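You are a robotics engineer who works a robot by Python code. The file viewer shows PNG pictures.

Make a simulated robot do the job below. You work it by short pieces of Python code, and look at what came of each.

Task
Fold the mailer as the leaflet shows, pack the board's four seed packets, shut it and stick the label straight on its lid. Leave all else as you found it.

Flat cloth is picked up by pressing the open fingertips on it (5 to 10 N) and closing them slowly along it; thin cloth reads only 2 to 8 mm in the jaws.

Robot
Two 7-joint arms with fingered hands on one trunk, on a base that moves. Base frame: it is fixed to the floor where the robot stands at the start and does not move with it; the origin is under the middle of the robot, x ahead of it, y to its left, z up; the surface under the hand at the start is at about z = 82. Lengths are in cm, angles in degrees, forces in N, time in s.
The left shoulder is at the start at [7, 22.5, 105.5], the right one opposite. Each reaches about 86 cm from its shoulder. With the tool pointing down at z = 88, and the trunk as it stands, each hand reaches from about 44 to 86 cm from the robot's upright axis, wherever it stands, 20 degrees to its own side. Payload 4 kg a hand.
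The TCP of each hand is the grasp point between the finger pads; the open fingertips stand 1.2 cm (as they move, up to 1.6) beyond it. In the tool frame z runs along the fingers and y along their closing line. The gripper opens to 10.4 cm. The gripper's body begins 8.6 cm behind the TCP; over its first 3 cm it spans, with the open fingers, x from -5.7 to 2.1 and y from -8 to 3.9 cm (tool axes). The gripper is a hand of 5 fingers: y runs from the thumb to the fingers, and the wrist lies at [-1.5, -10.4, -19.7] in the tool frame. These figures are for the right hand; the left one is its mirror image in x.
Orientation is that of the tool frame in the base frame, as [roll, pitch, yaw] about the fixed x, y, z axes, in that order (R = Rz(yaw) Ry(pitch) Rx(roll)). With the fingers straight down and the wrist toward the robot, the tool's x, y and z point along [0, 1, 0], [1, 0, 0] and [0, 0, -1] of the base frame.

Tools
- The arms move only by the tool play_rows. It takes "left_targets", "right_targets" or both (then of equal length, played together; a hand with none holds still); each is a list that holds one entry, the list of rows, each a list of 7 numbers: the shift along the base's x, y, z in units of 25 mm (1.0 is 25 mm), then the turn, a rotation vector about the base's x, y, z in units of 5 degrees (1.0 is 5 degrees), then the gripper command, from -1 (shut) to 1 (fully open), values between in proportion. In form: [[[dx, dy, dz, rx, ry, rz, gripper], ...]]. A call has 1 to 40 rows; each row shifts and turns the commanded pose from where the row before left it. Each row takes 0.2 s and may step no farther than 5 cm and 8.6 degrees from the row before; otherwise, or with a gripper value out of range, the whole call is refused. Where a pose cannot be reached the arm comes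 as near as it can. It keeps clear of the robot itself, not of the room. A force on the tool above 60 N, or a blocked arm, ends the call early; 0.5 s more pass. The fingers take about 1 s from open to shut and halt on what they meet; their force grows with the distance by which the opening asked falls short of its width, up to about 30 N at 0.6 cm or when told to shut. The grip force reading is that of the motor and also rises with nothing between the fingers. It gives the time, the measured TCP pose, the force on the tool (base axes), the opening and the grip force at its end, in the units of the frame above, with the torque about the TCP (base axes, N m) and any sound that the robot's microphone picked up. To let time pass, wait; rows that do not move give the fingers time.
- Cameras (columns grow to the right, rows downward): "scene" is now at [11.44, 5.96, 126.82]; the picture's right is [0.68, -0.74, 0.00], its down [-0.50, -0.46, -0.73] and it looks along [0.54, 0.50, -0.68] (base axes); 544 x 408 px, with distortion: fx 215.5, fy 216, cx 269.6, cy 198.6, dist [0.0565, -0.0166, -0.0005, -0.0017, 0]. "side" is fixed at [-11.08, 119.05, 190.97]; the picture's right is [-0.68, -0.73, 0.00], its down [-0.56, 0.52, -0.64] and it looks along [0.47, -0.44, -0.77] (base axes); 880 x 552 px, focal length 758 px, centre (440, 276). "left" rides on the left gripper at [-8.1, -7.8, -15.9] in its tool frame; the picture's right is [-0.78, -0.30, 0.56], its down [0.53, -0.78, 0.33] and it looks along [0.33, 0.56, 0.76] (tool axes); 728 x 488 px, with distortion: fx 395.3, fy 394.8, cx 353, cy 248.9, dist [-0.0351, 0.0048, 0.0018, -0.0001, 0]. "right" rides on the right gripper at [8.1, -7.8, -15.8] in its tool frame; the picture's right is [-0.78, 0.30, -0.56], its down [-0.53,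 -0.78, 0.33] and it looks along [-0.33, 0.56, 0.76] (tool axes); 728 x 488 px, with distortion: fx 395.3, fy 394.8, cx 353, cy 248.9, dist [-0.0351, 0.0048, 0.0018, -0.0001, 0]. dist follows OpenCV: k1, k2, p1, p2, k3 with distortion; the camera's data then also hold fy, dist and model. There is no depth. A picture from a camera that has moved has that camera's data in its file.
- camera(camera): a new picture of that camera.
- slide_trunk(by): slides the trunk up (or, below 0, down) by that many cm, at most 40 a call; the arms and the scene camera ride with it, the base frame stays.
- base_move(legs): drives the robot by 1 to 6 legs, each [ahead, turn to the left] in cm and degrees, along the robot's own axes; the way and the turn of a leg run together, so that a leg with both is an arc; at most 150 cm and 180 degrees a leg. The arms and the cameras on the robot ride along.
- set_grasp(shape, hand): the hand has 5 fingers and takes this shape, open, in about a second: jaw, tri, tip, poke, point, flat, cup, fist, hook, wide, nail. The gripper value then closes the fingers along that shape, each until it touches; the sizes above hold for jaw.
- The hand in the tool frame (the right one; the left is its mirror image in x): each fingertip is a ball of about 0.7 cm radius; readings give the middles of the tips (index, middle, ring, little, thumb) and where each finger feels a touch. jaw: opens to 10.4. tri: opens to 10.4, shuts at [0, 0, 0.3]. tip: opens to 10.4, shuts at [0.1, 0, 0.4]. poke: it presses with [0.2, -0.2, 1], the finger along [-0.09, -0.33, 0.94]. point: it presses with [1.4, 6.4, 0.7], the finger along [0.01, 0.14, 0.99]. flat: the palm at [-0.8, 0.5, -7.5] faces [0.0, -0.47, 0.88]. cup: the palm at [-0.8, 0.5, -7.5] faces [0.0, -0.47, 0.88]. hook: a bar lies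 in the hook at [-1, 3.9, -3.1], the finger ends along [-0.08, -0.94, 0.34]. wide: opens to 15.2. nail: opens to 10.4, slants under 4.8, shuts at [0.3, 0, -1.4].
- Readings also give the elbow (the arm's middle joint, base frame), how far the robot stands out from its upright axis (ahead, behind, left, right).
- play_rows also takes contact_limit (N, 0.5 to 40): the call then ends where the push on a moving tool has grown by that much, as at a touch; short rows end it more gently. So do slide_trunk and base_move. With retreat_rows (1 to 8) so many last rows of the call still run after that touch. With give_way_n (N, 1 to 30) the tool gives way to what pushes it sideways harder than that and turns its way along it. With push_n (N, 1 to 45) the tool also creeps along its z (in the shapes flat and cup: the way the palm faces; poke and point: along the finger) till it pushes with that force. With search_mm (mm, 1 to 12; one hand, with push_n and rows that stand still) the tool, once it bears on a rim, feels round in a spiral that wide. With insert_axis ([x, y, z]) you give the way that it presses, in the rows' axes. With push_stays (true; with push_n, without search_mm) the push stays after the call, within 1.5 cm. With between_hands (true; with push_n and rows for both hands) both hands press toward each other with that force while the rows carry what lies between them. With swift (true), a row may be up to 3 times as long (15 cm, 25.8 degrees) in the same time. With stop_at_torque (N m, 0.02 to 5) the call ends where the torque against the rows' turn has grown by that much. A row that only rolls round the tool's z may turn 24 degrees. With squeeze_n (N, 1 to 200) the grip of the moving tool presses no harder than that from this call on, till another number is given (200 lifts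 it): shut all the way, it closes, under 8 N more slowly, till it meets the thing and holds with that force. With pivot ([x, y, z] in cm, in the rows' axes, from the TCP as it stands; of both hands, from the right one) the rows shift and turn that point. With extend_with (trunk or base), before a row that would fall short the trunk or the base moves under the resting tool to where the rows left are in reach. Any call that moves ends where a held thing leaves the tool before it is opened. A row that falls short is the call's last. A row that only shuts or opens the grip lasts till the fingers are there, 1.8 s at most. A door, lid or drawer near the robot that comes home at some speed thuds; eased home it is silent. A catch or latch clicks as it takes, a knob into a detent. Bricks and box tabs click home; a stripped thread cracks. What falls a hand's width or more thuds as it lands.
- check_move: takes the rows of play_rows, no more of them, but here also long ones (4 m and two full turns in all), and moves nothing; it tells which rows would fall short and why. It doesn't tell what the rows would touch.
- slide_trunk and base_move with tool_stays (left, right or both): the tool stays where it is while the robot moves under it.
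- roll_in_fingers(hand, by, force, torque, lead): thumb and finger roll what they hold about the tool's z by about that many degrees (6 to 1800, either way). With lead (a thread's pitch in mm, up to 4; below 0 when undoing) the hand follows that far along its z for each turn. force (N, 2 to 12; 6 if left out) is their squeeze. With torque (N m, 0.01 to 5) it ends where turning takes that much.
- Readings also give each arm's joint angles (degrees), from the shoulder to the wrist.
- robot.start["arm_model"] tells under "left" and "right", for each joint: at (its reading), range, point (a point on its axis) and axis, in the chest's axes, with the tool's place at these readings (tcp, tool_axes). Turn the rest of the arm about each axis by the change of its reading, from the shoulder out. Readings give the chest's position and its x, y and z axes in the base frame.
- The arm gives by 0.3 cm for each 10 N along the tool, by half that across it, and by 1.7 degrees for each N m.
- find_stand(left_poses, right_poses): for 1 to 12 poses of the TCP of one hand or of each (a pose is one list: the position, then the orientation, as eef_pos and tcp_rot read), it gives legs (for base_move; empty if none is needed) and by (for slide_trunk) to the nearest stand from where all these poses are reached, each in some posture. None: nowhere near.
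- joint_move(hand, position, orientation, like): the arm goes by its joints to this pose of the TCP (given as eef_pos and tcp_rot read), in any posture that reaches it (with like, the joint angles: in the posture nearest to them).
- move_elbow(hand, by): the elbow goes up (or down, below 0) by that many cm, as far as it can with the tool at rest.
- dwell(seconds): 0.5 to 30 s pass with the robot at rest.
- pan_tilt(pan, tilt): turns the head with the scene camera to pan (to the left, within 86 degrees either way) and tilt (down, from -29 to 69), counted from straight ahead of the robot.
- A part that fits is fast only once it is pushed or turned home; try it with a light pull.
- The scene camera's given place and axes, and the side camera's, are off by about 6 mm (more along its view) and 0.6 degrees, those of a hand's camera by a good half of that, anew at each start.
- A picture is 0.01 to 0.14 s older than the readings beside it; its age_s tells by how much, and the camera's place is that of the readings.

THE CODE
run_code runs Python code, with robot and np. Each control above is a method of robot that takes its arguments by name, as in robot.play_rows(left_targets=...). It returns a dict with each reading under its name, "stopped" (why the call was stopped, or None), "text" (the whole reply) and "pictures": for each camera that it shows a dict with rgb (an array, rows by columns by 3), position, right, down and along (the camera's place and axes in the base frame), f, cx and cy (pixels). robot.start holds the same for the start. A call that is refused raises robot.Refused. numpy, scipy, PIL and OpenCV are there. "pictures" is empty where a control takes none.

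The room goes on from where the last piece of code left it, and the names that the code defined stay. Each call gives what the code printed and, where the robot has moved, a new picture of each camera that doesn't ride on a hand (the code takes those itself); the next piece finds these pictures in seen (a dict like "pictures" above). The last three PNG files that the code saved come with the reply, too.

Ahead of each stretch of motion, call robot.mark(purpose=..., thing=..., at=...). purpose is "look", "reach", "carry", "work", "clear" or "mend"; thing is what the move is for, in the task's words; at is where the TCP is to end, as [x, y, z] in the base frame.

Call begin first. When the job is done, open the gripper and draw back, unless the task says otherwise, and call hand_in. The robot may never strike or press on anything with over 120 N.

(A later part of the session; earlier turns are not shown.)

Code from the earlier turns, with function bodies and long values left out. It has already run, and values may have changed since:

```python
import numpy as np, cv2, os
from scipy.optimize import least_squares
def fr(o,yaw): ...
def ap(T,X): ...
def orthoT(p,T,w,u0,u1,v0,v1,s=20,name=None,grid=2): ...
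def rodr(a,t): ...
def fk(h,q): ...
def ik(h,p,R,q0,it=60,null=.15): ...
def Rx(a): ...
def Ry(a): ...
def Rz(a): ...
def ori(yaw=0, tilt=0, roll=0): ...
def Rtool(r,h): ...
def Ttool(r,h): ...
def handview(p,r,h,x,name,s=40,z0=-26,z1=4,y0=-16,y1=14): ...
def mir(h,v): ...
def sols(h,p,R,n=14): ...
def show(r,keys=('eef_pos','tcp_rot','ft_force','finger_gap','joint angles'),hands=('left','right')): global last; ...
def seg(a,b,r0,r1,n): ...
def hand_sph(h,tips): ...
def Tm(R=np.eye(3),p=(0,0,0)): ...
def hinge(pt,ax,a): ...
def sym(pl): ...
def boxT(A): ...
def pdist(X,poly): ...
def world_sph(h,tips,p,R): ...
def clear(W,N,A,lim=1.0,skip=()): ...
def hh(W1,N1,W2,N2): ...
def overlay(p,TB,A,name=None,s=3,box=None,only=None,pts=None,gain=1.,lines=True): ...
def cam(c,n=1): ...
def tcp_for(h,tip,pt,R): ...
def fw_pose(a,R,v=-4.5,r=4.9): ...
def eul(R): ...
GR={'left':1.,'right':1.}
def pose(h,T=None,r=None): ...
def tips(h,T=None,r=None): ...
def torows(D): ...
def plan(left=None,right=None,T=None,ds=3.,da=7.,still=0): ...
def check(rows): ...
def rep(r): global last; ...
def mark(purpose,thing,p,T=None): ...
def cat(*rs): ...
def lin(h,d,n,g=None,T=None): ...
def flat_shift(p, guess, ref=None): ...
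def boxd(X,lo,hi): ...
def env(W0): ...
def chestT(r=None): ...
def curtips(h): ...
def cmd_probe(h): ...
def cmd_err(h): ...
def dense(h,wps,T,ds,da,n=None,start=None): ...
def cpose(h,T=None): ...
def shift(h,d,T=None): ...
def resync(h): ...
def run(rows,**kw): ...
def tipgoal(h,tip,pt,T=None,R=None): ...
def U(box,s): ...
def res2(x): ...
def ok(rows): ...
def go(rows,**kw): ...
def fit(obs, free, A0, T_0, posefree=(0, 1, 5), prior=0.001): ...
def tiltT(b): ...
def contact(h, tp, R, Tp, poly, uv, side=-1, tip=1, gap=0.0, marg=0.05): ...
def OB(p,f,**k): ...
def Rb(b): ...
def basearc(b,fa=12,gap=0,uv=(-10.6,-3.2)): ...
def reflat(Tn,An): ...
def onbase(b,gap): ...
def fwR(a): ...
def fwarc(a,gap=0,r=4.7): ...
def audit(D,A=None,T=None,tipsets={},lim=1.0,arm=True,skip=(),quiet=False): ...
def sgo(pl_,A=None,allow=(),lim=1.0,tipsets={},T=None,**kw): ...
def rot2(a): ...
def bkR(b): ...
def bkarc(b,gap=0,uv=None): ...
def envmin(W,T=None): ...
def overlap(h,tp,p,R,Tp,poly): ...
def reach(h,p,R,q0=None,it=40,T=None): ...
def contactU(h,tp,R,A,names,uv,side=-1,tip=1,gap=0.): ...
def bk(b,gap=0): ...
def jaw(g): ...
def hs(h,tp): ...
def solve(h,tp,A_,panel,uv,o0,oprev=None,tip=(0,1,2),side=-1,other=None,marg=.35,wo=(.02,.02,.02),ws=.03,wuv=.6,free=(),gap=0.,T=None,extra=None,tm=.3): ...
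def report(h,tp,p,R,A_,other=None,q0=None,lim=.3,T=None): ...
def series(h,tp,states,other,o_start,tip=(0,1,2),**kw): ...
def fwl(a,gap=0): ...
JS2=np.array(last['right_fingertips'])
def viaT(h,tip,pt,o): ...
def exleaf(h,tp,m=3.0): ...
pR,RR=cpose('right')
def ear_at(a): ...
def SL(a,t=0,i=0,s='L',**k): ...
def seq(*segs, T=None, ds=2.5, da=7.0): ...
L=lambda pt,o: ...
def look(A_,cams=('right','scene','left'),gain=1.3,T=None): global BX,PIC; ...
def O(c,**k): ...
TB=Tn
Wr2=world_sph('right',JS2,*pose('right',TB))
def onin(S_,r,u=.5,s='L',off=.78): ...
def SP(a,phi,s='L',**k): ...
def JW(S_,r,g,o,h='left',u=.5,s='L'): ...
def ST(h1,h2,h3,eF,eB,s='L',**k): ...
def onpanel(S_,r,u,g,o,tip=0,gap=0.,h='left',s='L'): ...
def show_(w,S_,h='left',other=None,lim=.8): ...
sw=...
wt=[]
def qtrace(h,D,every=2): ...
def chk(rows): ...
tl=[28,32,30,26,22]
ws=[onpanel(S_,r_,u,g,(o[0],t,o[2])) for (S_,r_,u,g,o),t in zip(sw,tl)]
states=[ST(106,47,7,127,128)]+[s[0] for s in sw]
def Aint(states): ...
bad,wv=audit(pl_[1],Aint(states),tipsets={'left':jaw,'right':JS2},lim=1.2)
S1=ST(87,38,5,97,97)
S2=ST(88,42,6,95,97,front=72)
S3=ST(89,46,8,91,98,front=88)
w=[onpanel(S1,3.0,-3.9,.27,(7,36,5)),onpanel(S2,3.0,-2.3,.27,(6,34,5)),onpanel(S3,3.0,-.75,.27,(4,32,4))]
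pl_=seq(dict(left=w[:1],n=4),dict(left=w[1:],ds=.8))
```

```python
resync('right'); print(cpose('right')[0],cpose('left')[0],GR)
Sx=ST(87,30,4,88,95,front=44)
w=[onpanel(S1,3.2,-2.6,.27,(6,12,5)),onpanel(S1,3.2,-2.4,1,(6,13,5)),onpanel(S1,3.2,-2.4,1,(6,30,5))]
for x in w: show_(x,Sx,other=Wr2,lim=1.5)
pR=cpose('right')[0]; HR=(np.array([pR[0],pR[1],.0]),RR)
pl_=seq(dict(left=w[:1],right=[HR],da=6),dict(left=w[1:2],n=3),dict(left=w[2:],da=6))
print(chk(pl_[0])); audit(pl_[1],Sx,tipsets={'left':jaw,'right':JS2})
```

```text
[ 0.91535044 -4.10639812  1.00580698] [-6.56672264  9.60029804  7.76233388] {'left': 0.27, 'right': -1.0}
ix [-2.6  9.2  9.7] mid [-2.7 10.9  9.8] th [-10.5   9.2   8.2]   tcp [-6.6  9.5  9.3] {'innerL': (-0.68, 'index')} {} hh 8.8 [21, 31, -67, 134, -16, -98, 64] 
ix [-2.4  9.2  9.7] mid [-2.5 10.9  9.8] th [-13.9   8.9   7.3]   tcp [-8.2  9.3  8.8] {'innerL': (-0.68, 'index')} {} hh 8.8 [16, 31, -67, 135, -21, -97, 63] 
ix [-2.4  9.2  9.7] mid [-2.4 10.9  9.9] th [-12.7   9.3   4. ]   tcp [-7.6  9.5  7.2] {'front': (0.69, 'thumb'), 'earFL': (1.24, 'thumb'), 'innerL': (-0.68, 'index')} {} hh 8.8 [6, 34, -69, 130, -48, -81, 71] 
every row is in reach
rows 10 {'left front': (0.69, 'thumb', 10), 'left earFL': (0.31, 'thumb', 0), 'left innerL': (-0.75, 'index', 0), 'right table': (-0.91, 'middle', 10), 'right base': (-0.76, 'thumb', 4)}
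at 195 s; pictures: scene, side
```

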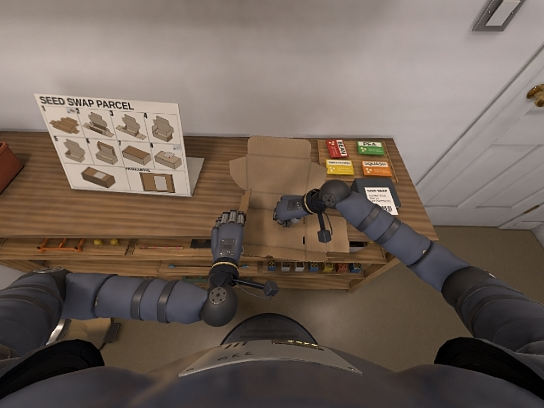

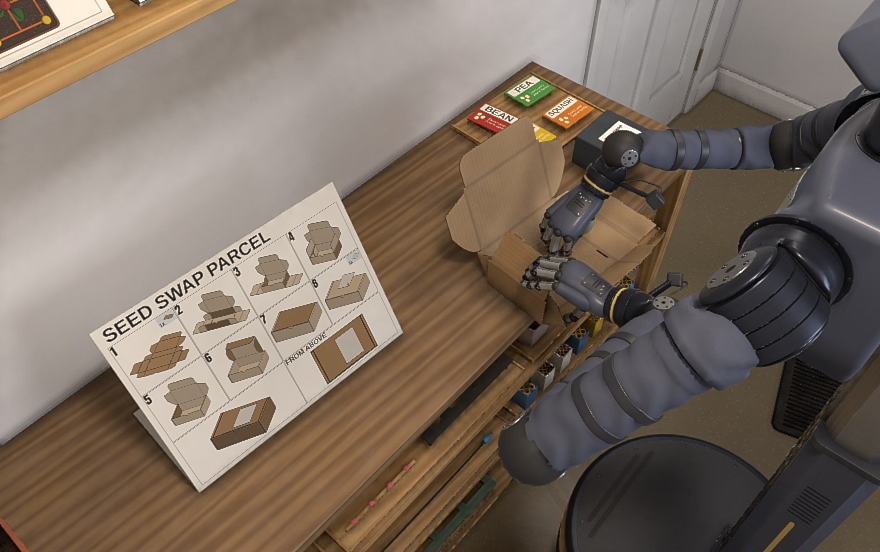

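```python
w=[onpanel(S1,3.2,-2.6,.27,(7,13,5)),onpanel(S1,3.2,-2.4,1,(8,14,5)),onpanel(S1,3.2,-2.4,1,(8,30,5))]
pl_=seq(dict(left=w[:1],right=[HR],da=6),dict(left=w[1:2],n=3),dict(left=w[2:],da=6))
mark('mend','mailer front wall',w[-1][0])
r=sgo(pl_,None,tipsets={'left':jaw,'right':JS2}); print(tips('left',TB).round(1))
look(ST(87,32,4,92,95,front=52))
```

```text
rows 10 {'right table': (-0.91, 'middle', 10)}
t 197.8 stopped: None
  left tcp [-7.59  9.28  7.19] F [0.3 0.7 1.2] gap 9.51 gripF 0.0 q [31, 35, -96, 128, -41, -99, 88]
  right tcp [ 0.77 -3.9   1.09] F [-4.7 -2.8 19.2] gap 0.0 gripF 29.8 q [27, 31, -50, 102, 57, -60, -40]
  >> left_touch: [[-1.06, 5.28, 0.65], -, -, -, -] | left joints allow a turn about the tool's z of: [240.0, -90.0] | right joints allow a turn about the tool's z of: [100.0, -170.0]
[[ -2.7   9.2   9.6]
 [ -2.6  10.9  10. ]
 [ -3.   12.6  10.4]
 [ -4.3  13.8  12.1]
 [-12.6   8.8   4. ]]
{'right': ((0, 0, 728, 488), 1.786), 'scene': ((214, 118, 364, 271), 6), 'left': ((269, 0, 728, 415), 2.651)}
at 204 s; pictures: scene, side, a.png, b.png, c.png
```

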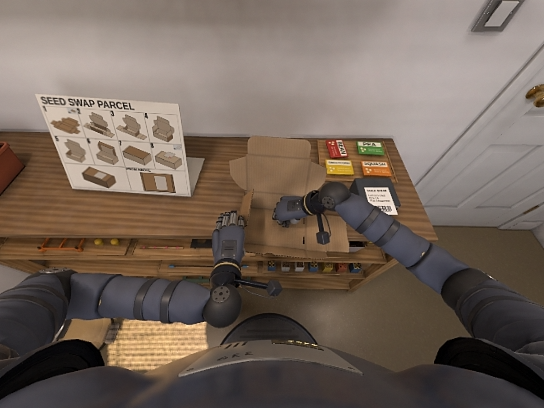

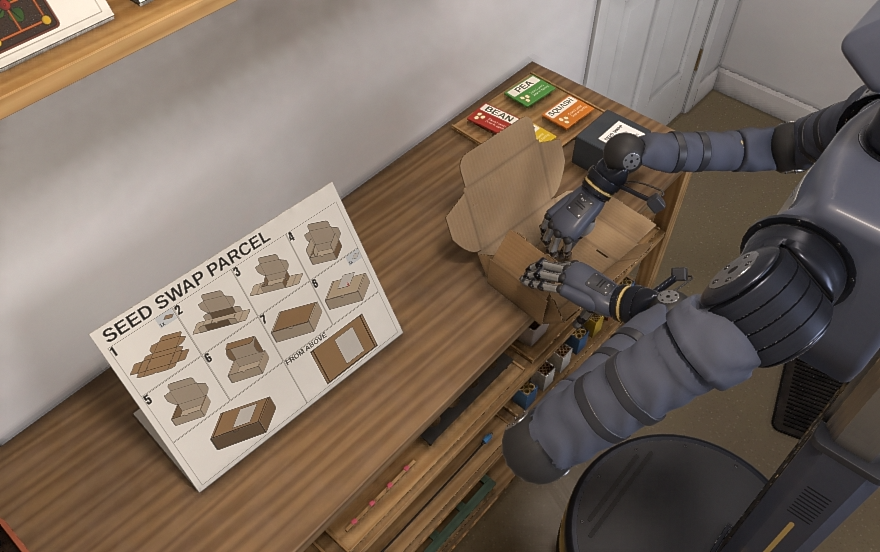

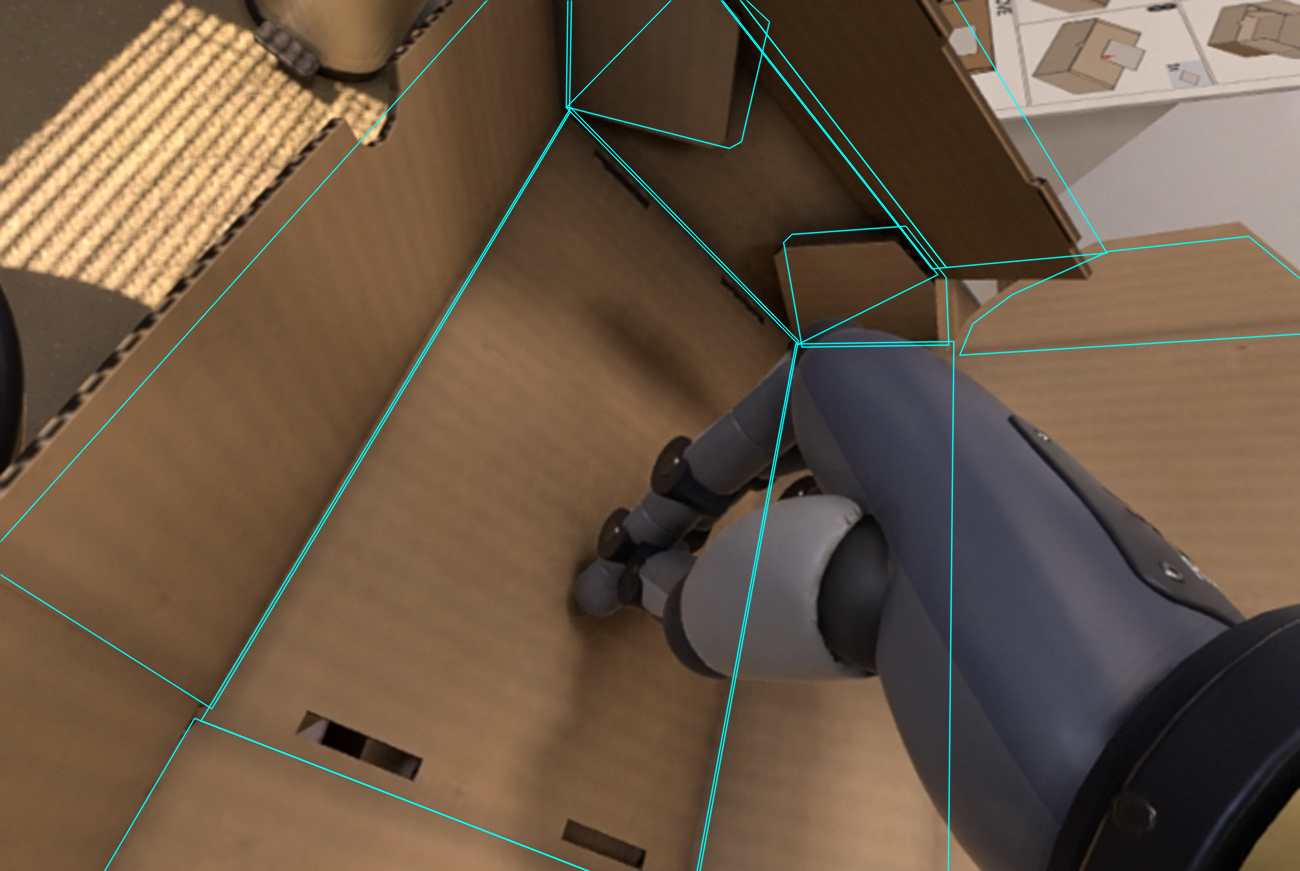

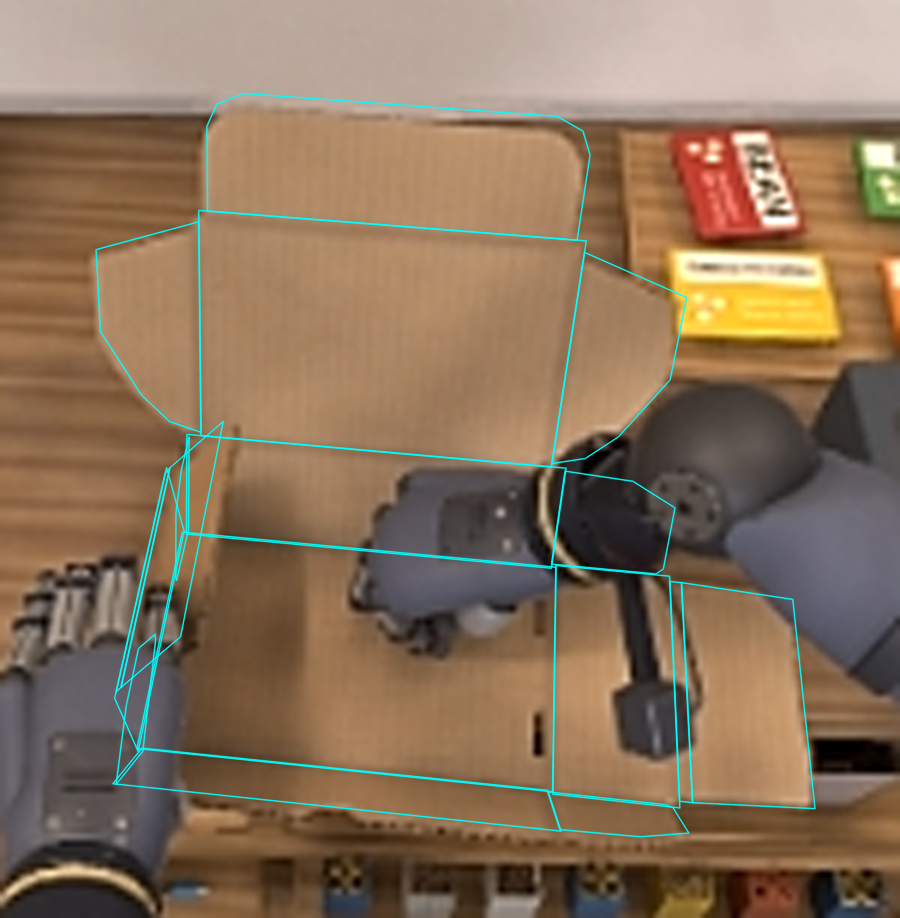

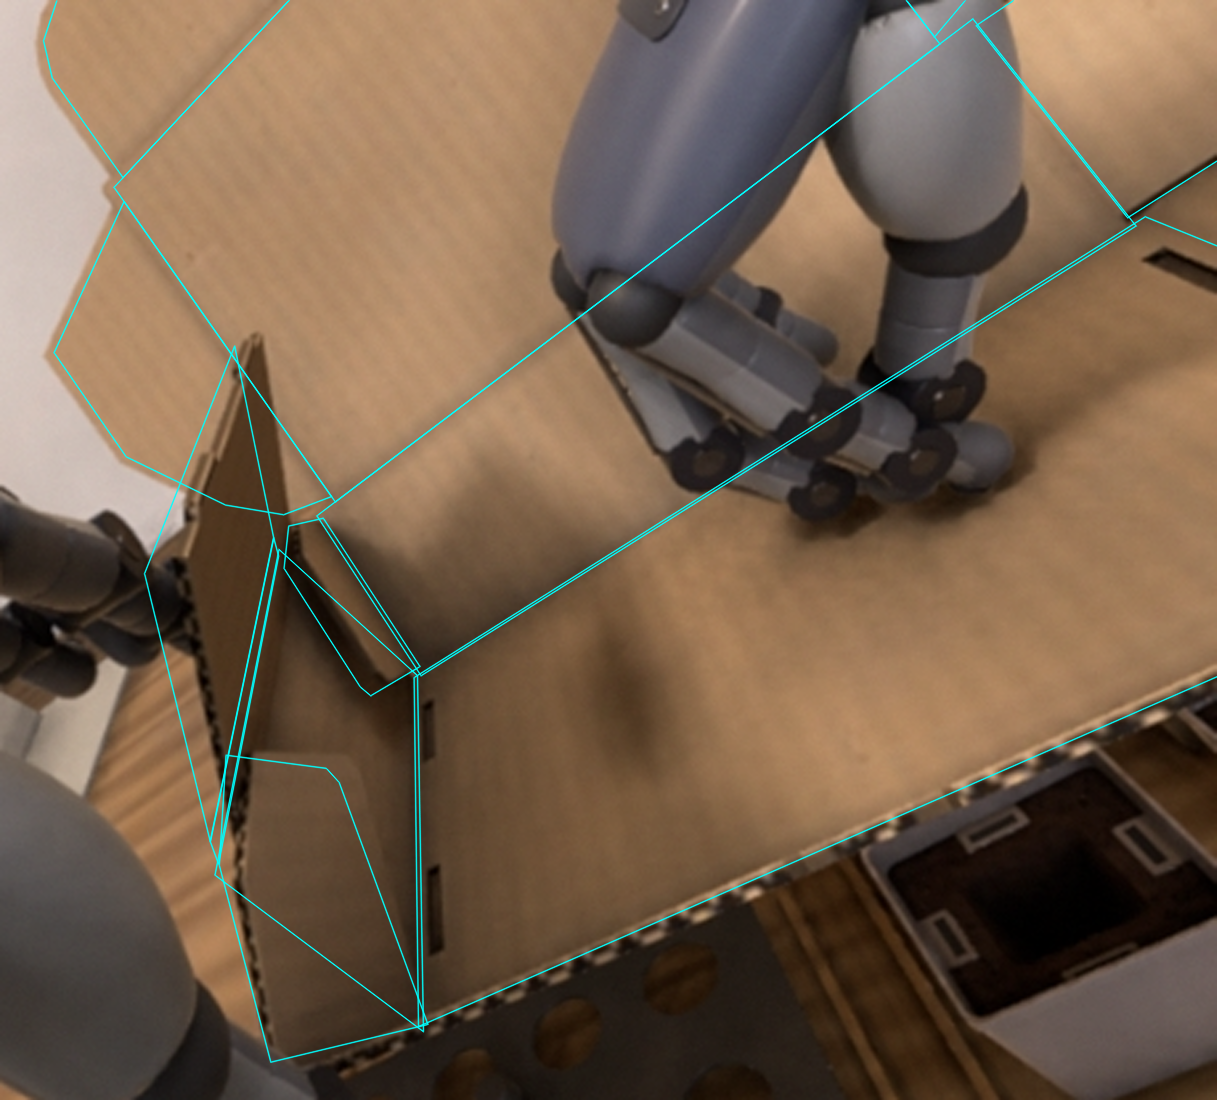

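```python
p0,R0=cpose('left')
w=[(p0+[2.0,.2,0],R0),(p0+[5.05,.1,.3],ori(7,29,5))]
for x,s in zip(w,(ST(89,32,4,95,98,front=52),ST(89,32,4,90,98,front=88))): show_((*x,1),s,other=Wr2)
mark('work','mailer front wall',w[-1][0])
r=sgo(plan(left=w,ds=1.0),None,tipsets={'left':jaw,'right':JS2},contact_limit=7); print(tips('left',TB).round(1))
look(ST(89,32,4,90,98,front=87))
```

```text
ix [-0.4  9.4  9.7] mid [-0.5 11.1  9.9] th [-10.7   9.1   4. ]   tcp [-5.6  9.5  7.2] {'front': (-0.32, 'thumb'), 'earFL': (0.74, 'thumb'), 'innerL': (-0.06, 'index')} {} hh 8.5 [9, 32, -68, 127, -45, -82, 71] 
ix [ 2.7  9.3 10. ] mid [ 2.6 11.  10.1] th [-7.7  9.1  4.4]   tcp [-2.6  9.4  7.5] {'front': (0.05, 'thumb'), 'innerL': (-0.09, 'index')} {} hh 8.2 [14, 31, -68, 124, -39, -82, 70] 
rows 6 {}
t 208.3 stopped: None
  left tcp [-2.78  9.46  7.65] F [-3.2  2.6  0.8] gap 9.04 gripF 0.0 q [35, 35, -91, 124, -32, -93, 87]
  right tcp [ 1.02 -3.91  0.99] F [-1.1 -1.1 18.5] gap 0.0 gripF 29.7 q [27, 31, -50, 101, 57, -60, -40]
  >> left_touch: [[-1.08, 4.98, 0.58], -, -, -, [0.08, -5.14, 0.38]] | left joints allow a turn about the tool's z of: [120.0, -90.0]
[[ 2.   9.3  9.8]
 [ 2.3 11.  10.3]
 [ 1.9 12.7 10.7]
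 [ 0.7 13.9 12.5]
 [-7.6  9.1  4.7]]
{'right': ((0, 0, 728, 488), 1.786), 'scene': ((214, 118, 364, 267), 6), 'left': ((248, 0, 728, 488), 2.254)}
at 214 s; pictures: scene, side, a.png, b.png, c.png
```

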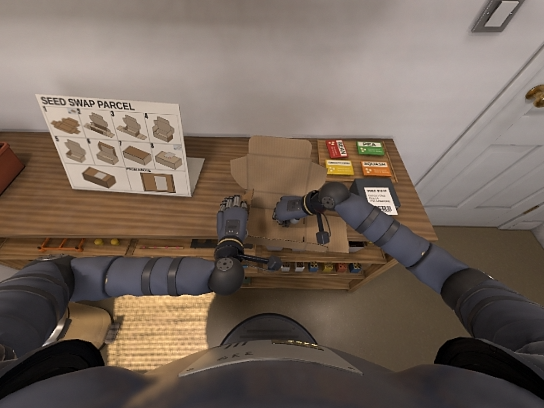

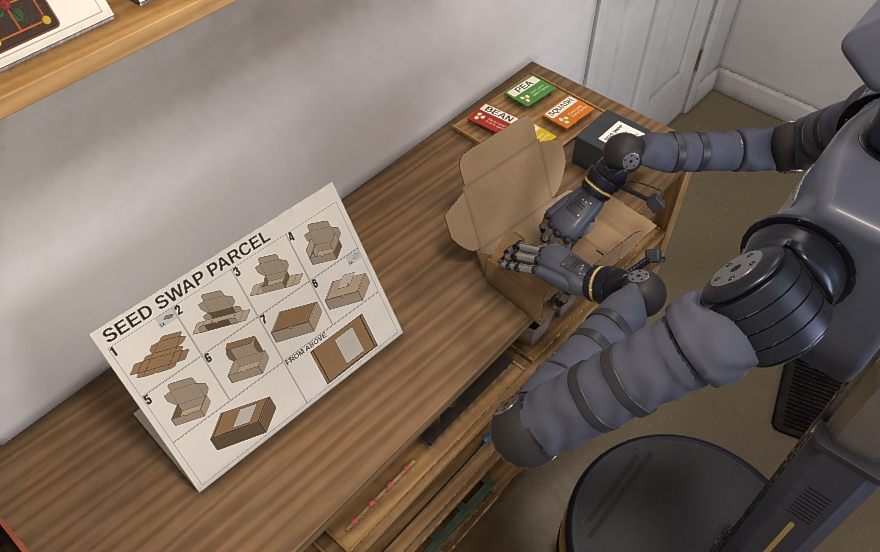

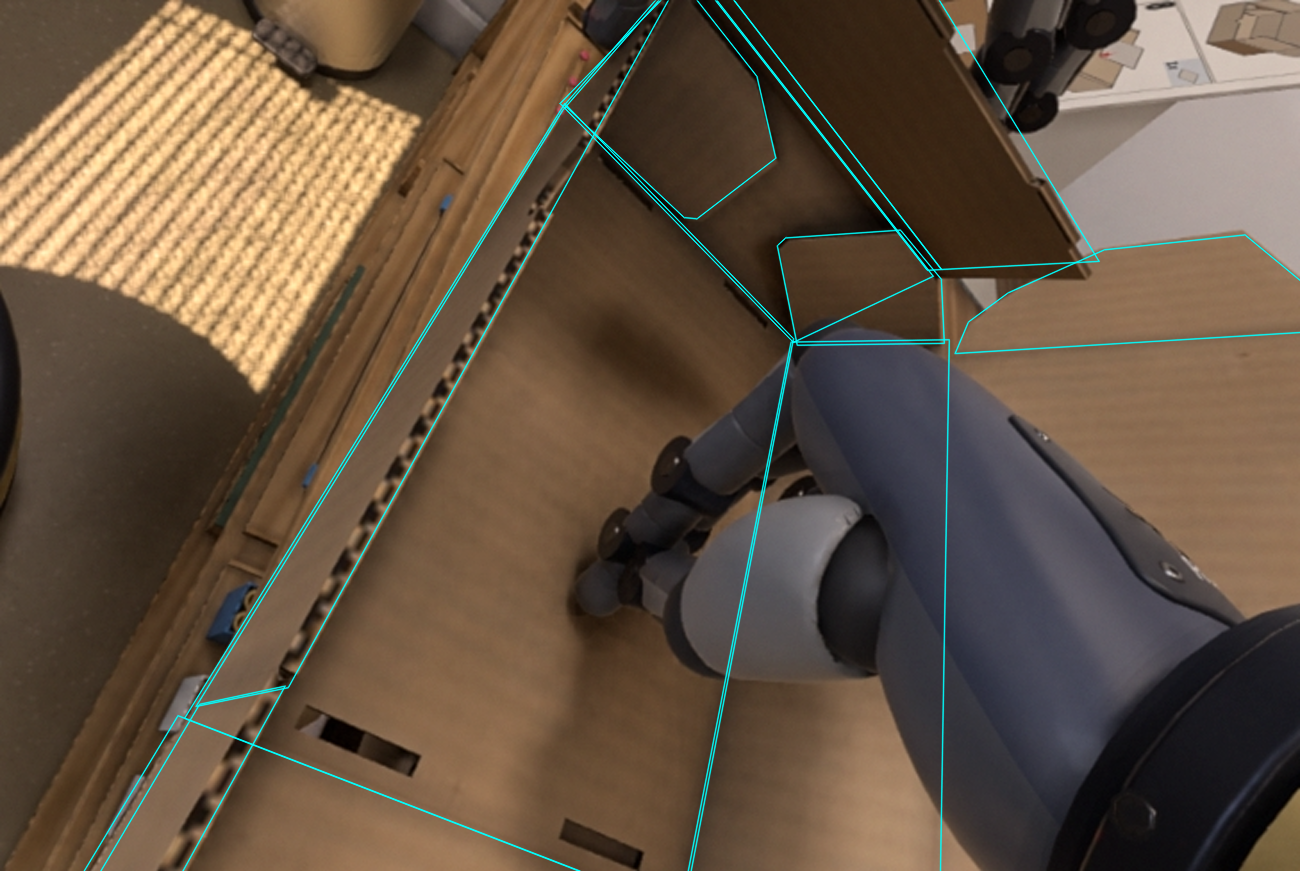

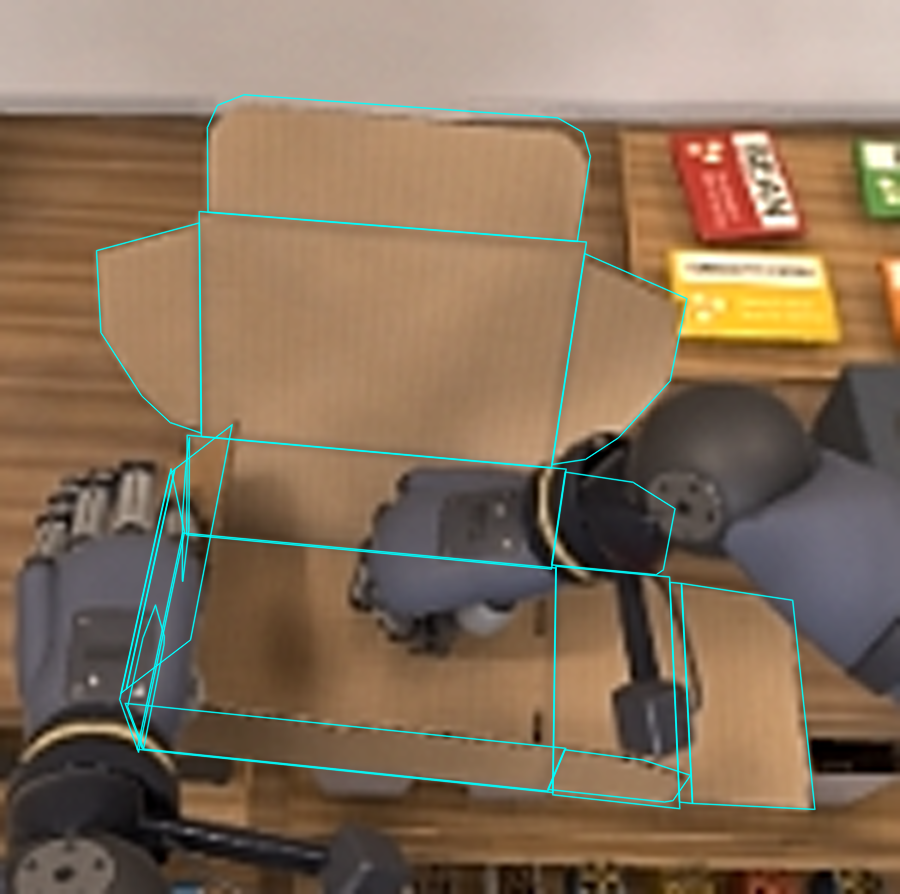

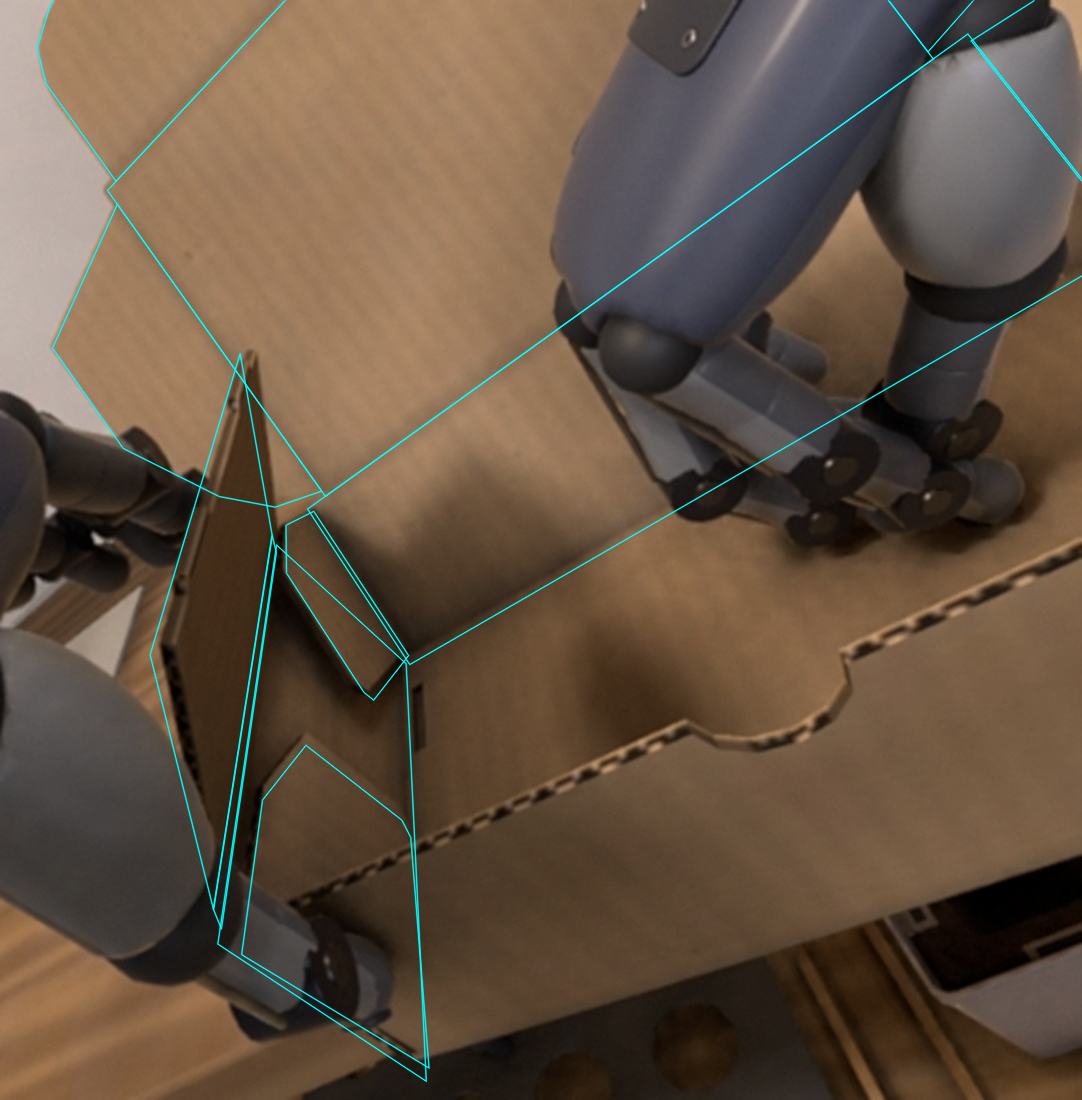

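```python
J1=jaw(1); p0,R0=cpose('left'); TH=p0+R0@mir('left',J1[4]); print(TH)
def piv(o,th=None): R=ori(*o); return (tcp_for('left',J1[4],TH if th is None else th,R),R,1)
w=[piv((1,24,3),TH+[-.2,0,0]),piv((-3,15.5,0),TH+[-.2,-.1,0])]
for x,s in zip(w,(ST(90,52,8,90,108,front=87),ST(90,68,12,90,120,front=87))): show_(x,s,other=Wr2)
mark('work','mailer left inner wall',w[-1][0])
r=sgo(plan(left=w,ds=.8,da=3.5),None,tipsets={'left':jaw,'right':JS2},contact_limit=8); print(tips('left',TB).round(1))
look(ST(90,68,12,90,120,front=87))
```

```text
[-7.68927111  9.08354863  4.41922049]
ix [2.9 8.4 9.1] mid [ 3.  10.1  9.1] th [-7.9  9.1  4.4]   tcp [-2.5  9.   7. ] {'front': (0.17, 'thumb'), 'innerL': (0.32, 'index')} {} hh 7.3 [20, 35, -69, 126, -27, -78, 71] 
ix [3.4 7.8 7.5] mid [3.6 9.5 7.4] th [-7.9  9.   4.4]   tcp [-2.2  8.7  6.2] {'front': (0.17, 'thumb'), 'earBL': (0.55, 'index'), 'sideL': (0.75, 'ring'), 'topL': (0.32, 'middle'), 'innerL': (-0.31, 'index')} {} hh 6.7 [27, 38, -71, 125, -11, -75, 70] 
rows 6 {}
t 217.3 stopped: stopped in row 6 (left hand): the force on the tool changed by as much as was asked; the commanded pose now lies on the row's line, as far along as the tool got
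  left tcp [-2.36  9.04  7.08] F [0.1 1.6 2.5] gap 8.89 gripF 0.0 q [40, 40, -88, 127, -17, -82, 85]
  right tcp [ 1.04 -3.97  1.2 ] F [ 0.3 -1.2  4.6] gap 0.0 gripF 30.0 q [27, 31, -50, 102, 57, -60, -40]
  >> left_touch: [[-0.78, 4.94, 0.89], -, -, -, [-0.08, -4.95, 0.32]] | left joints allow a turn about the tool's z of: [100.0, -90.0] | stopped in row 6 (left hand): the force on the tool changed by as much as was asked; the commanded pose now lies on the row's line, as far along as the tool got
[[ 2.6  8.3  8.6]
 [ 3.2 10.   8.8]
 [ 3.2 11.8  9.2]
 [ 2.3 13.3 11. ]
 [-7.6  9.2  5. ]]
{'right': ((0, 0, 728, 488), 1.786), 'scene': ((214, 117, 364, 267), 6), 'left': ((183, 0, 728, 483), 2.277)}
at 223 s; pictures: scene, side, a.png, b.png, c.png
```

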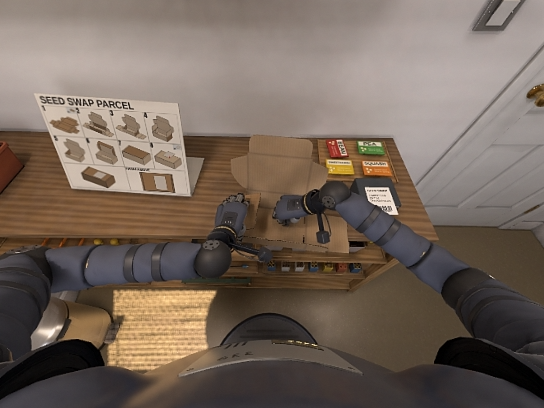

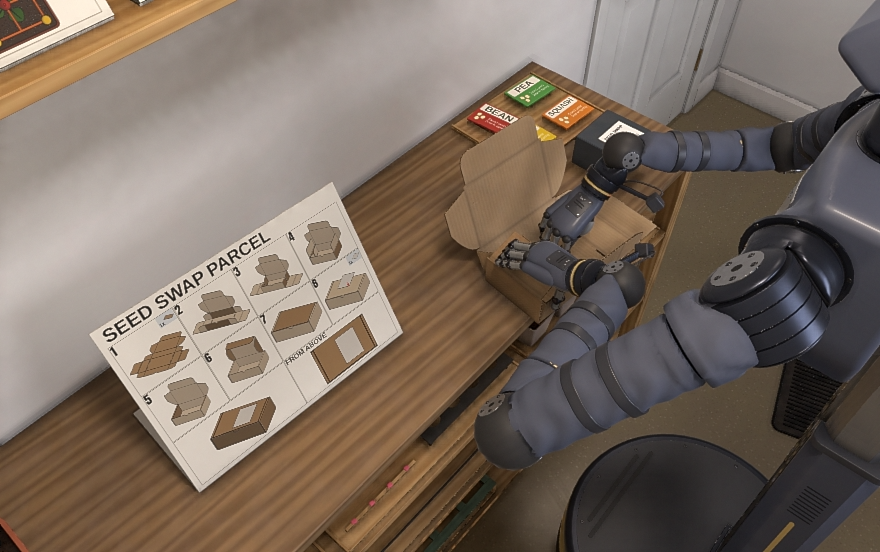

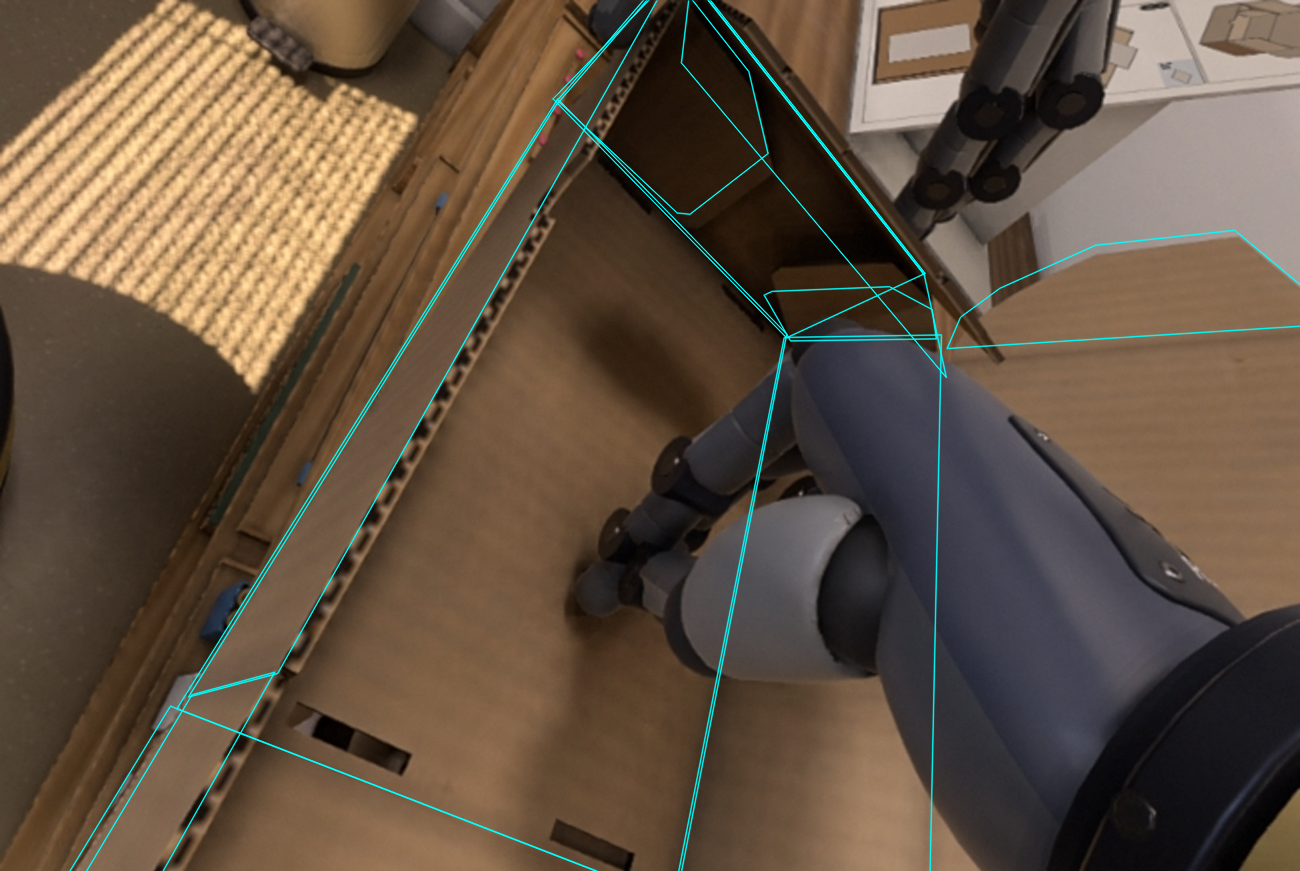

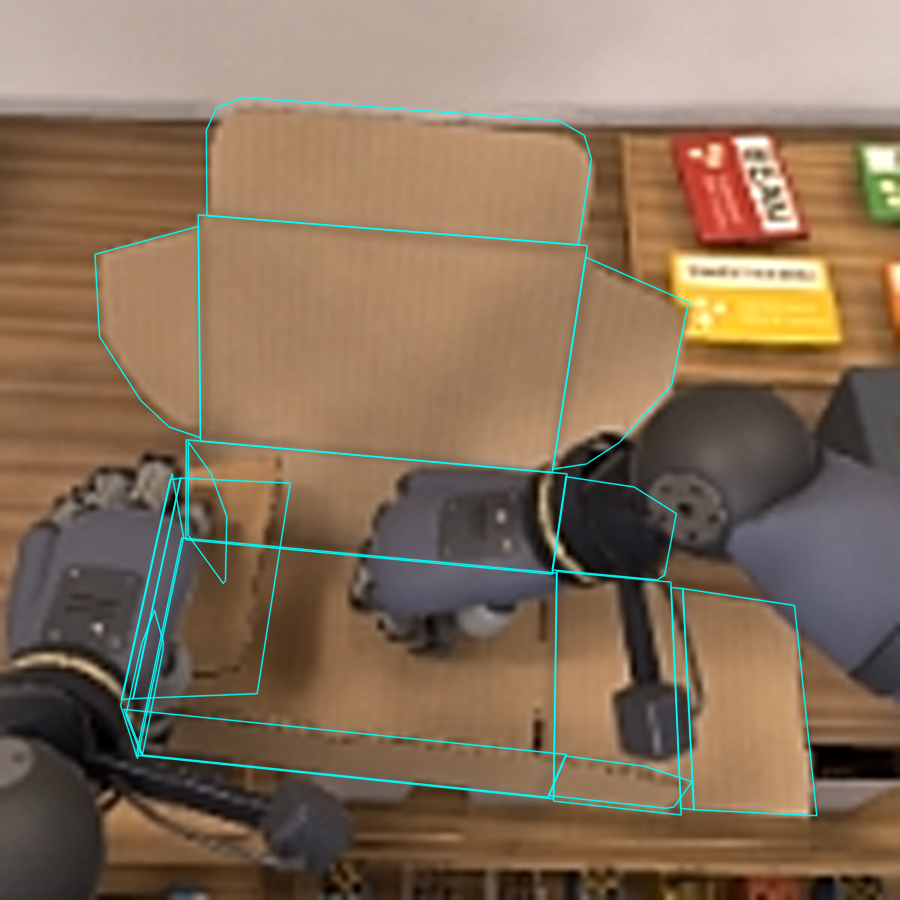

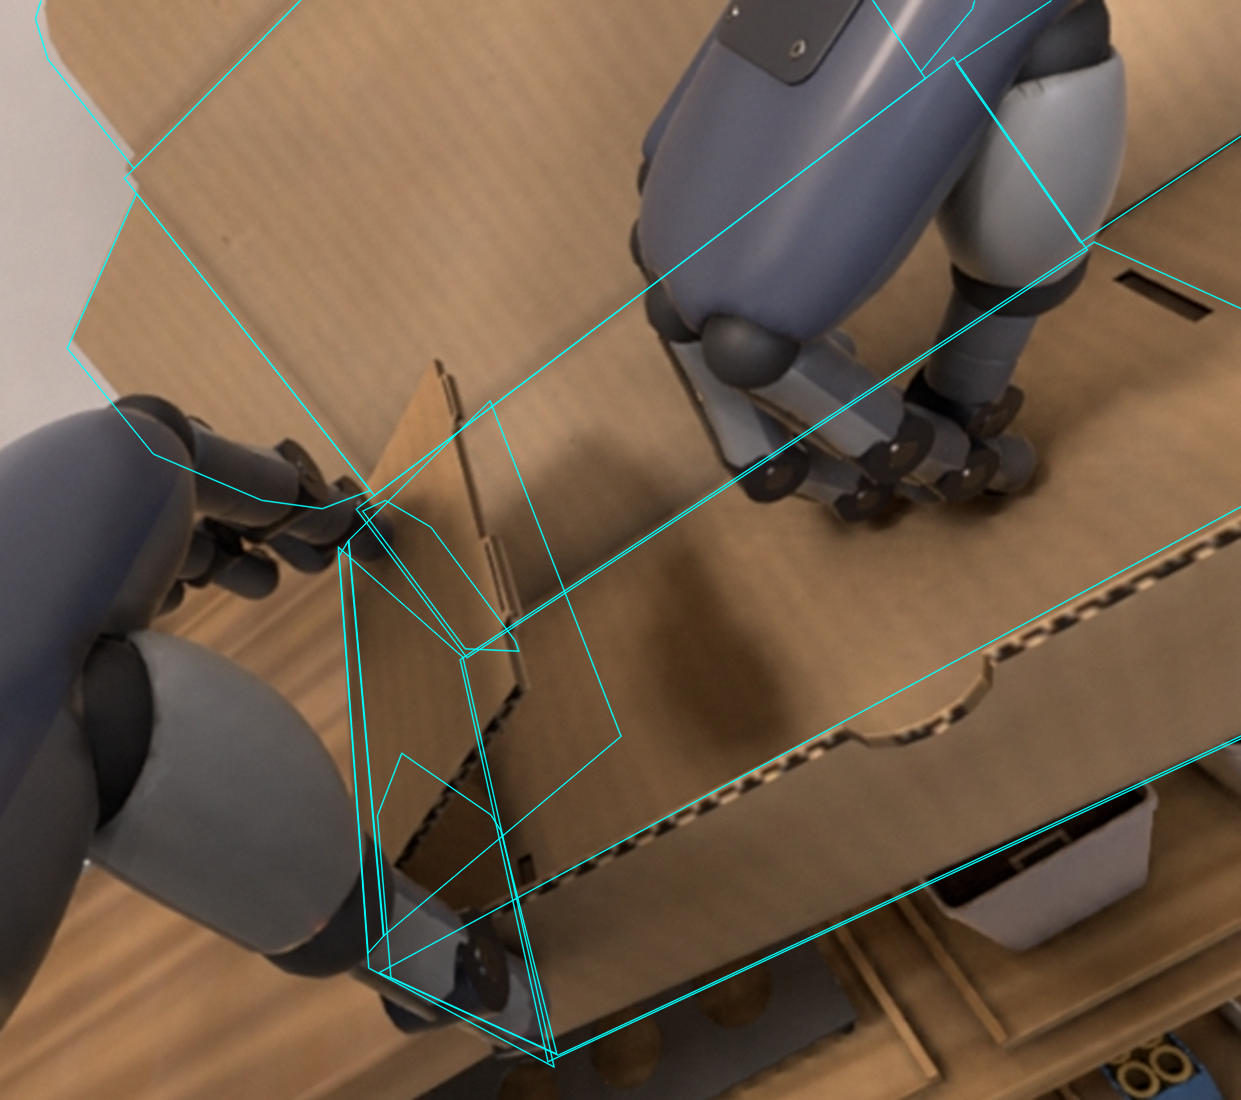

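```python
resync('right'); print(cpose('right')[0],cpose('left')[0])
def pivsolve(roll,tip,vw,th=None,o0=(0,20)):
    th=TH if th is None else th
    f=lambda x:((lambda w:(w[0]+w[1]@mir('left',J1[tip]))[1:]-np.array(vw))(piv((x[0],x[1],roll),th)))
    x=least_squares(f,o0).x; return piv((x[0],x[1],roll),th),x
Sj=ST(91,52,9,90,110,front=87)
wp,x=pivsolve(-19,0,(8.1,8.15),TH+[-.25,0,.1]); print(x); show_(wp,Sj,other=Wr2,lim=1.0); print((mir('left',J1)@wp[1].T+wp[0]).round(2))
print(chk(plan(left=[wp],ds=.8,da=4)[0]))
Wl=world_sph('left',J1,wp[0],wp[1])
Ab=dict(Sj,back=60,lid=5,tuck=0); print('tuck top',ap(boxT(Ab)['tuck'],[(31.9,0,0),(29.9,0,0)]).round(1), ap(boxT(dict(Ab,back=89))['tuck'],[(31.9,0,0),(29.9,0,0)]).round(1))
ps=cam('side',3); print(overlay(ps,TB,Ab,'a.png'))
```

```text
[ 1.10948686 -3.95115614  1.00161983] [-2.24829045  8.91284826  6.86398025]
[-8.19508325 18.49945438]
ix [3.2 8.1 8.2] mid [3.6 9.7 7.5] th [-7.9  9.1  4.5]   tcp [-2.3  9.   6.5] {'front': (0.22, 'thumb'), 'earFL': (0.73, 'thumb'), 'earBL': (0.74, 'middle'), 'sideL': (0.48, 'ring'), 'topL': (0.19, 'middle'), 'innerL': (-0.48, 'index')} {} hh 7.2 [24, 50, -68, 125, -8, -48, 85] 
[[ 3.21  8.1   8.15]
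 [ 3.56  9.65  7.54]
 [ 3.78 11.38  7.37]
 [ 3.18 13.46  8.5 ]
 [-7.94  9.08  4.52]]
every row is in reach
tuck top [[17.8  0.  22.6]
 [16.9  0.  20.7]] [[ 5.4  0.  25.1]
 [ 5.5  0.  23.1]]
((426, 97, 670, 338), 4.564)
at 228 s; pictures: scene, side, a.png
```

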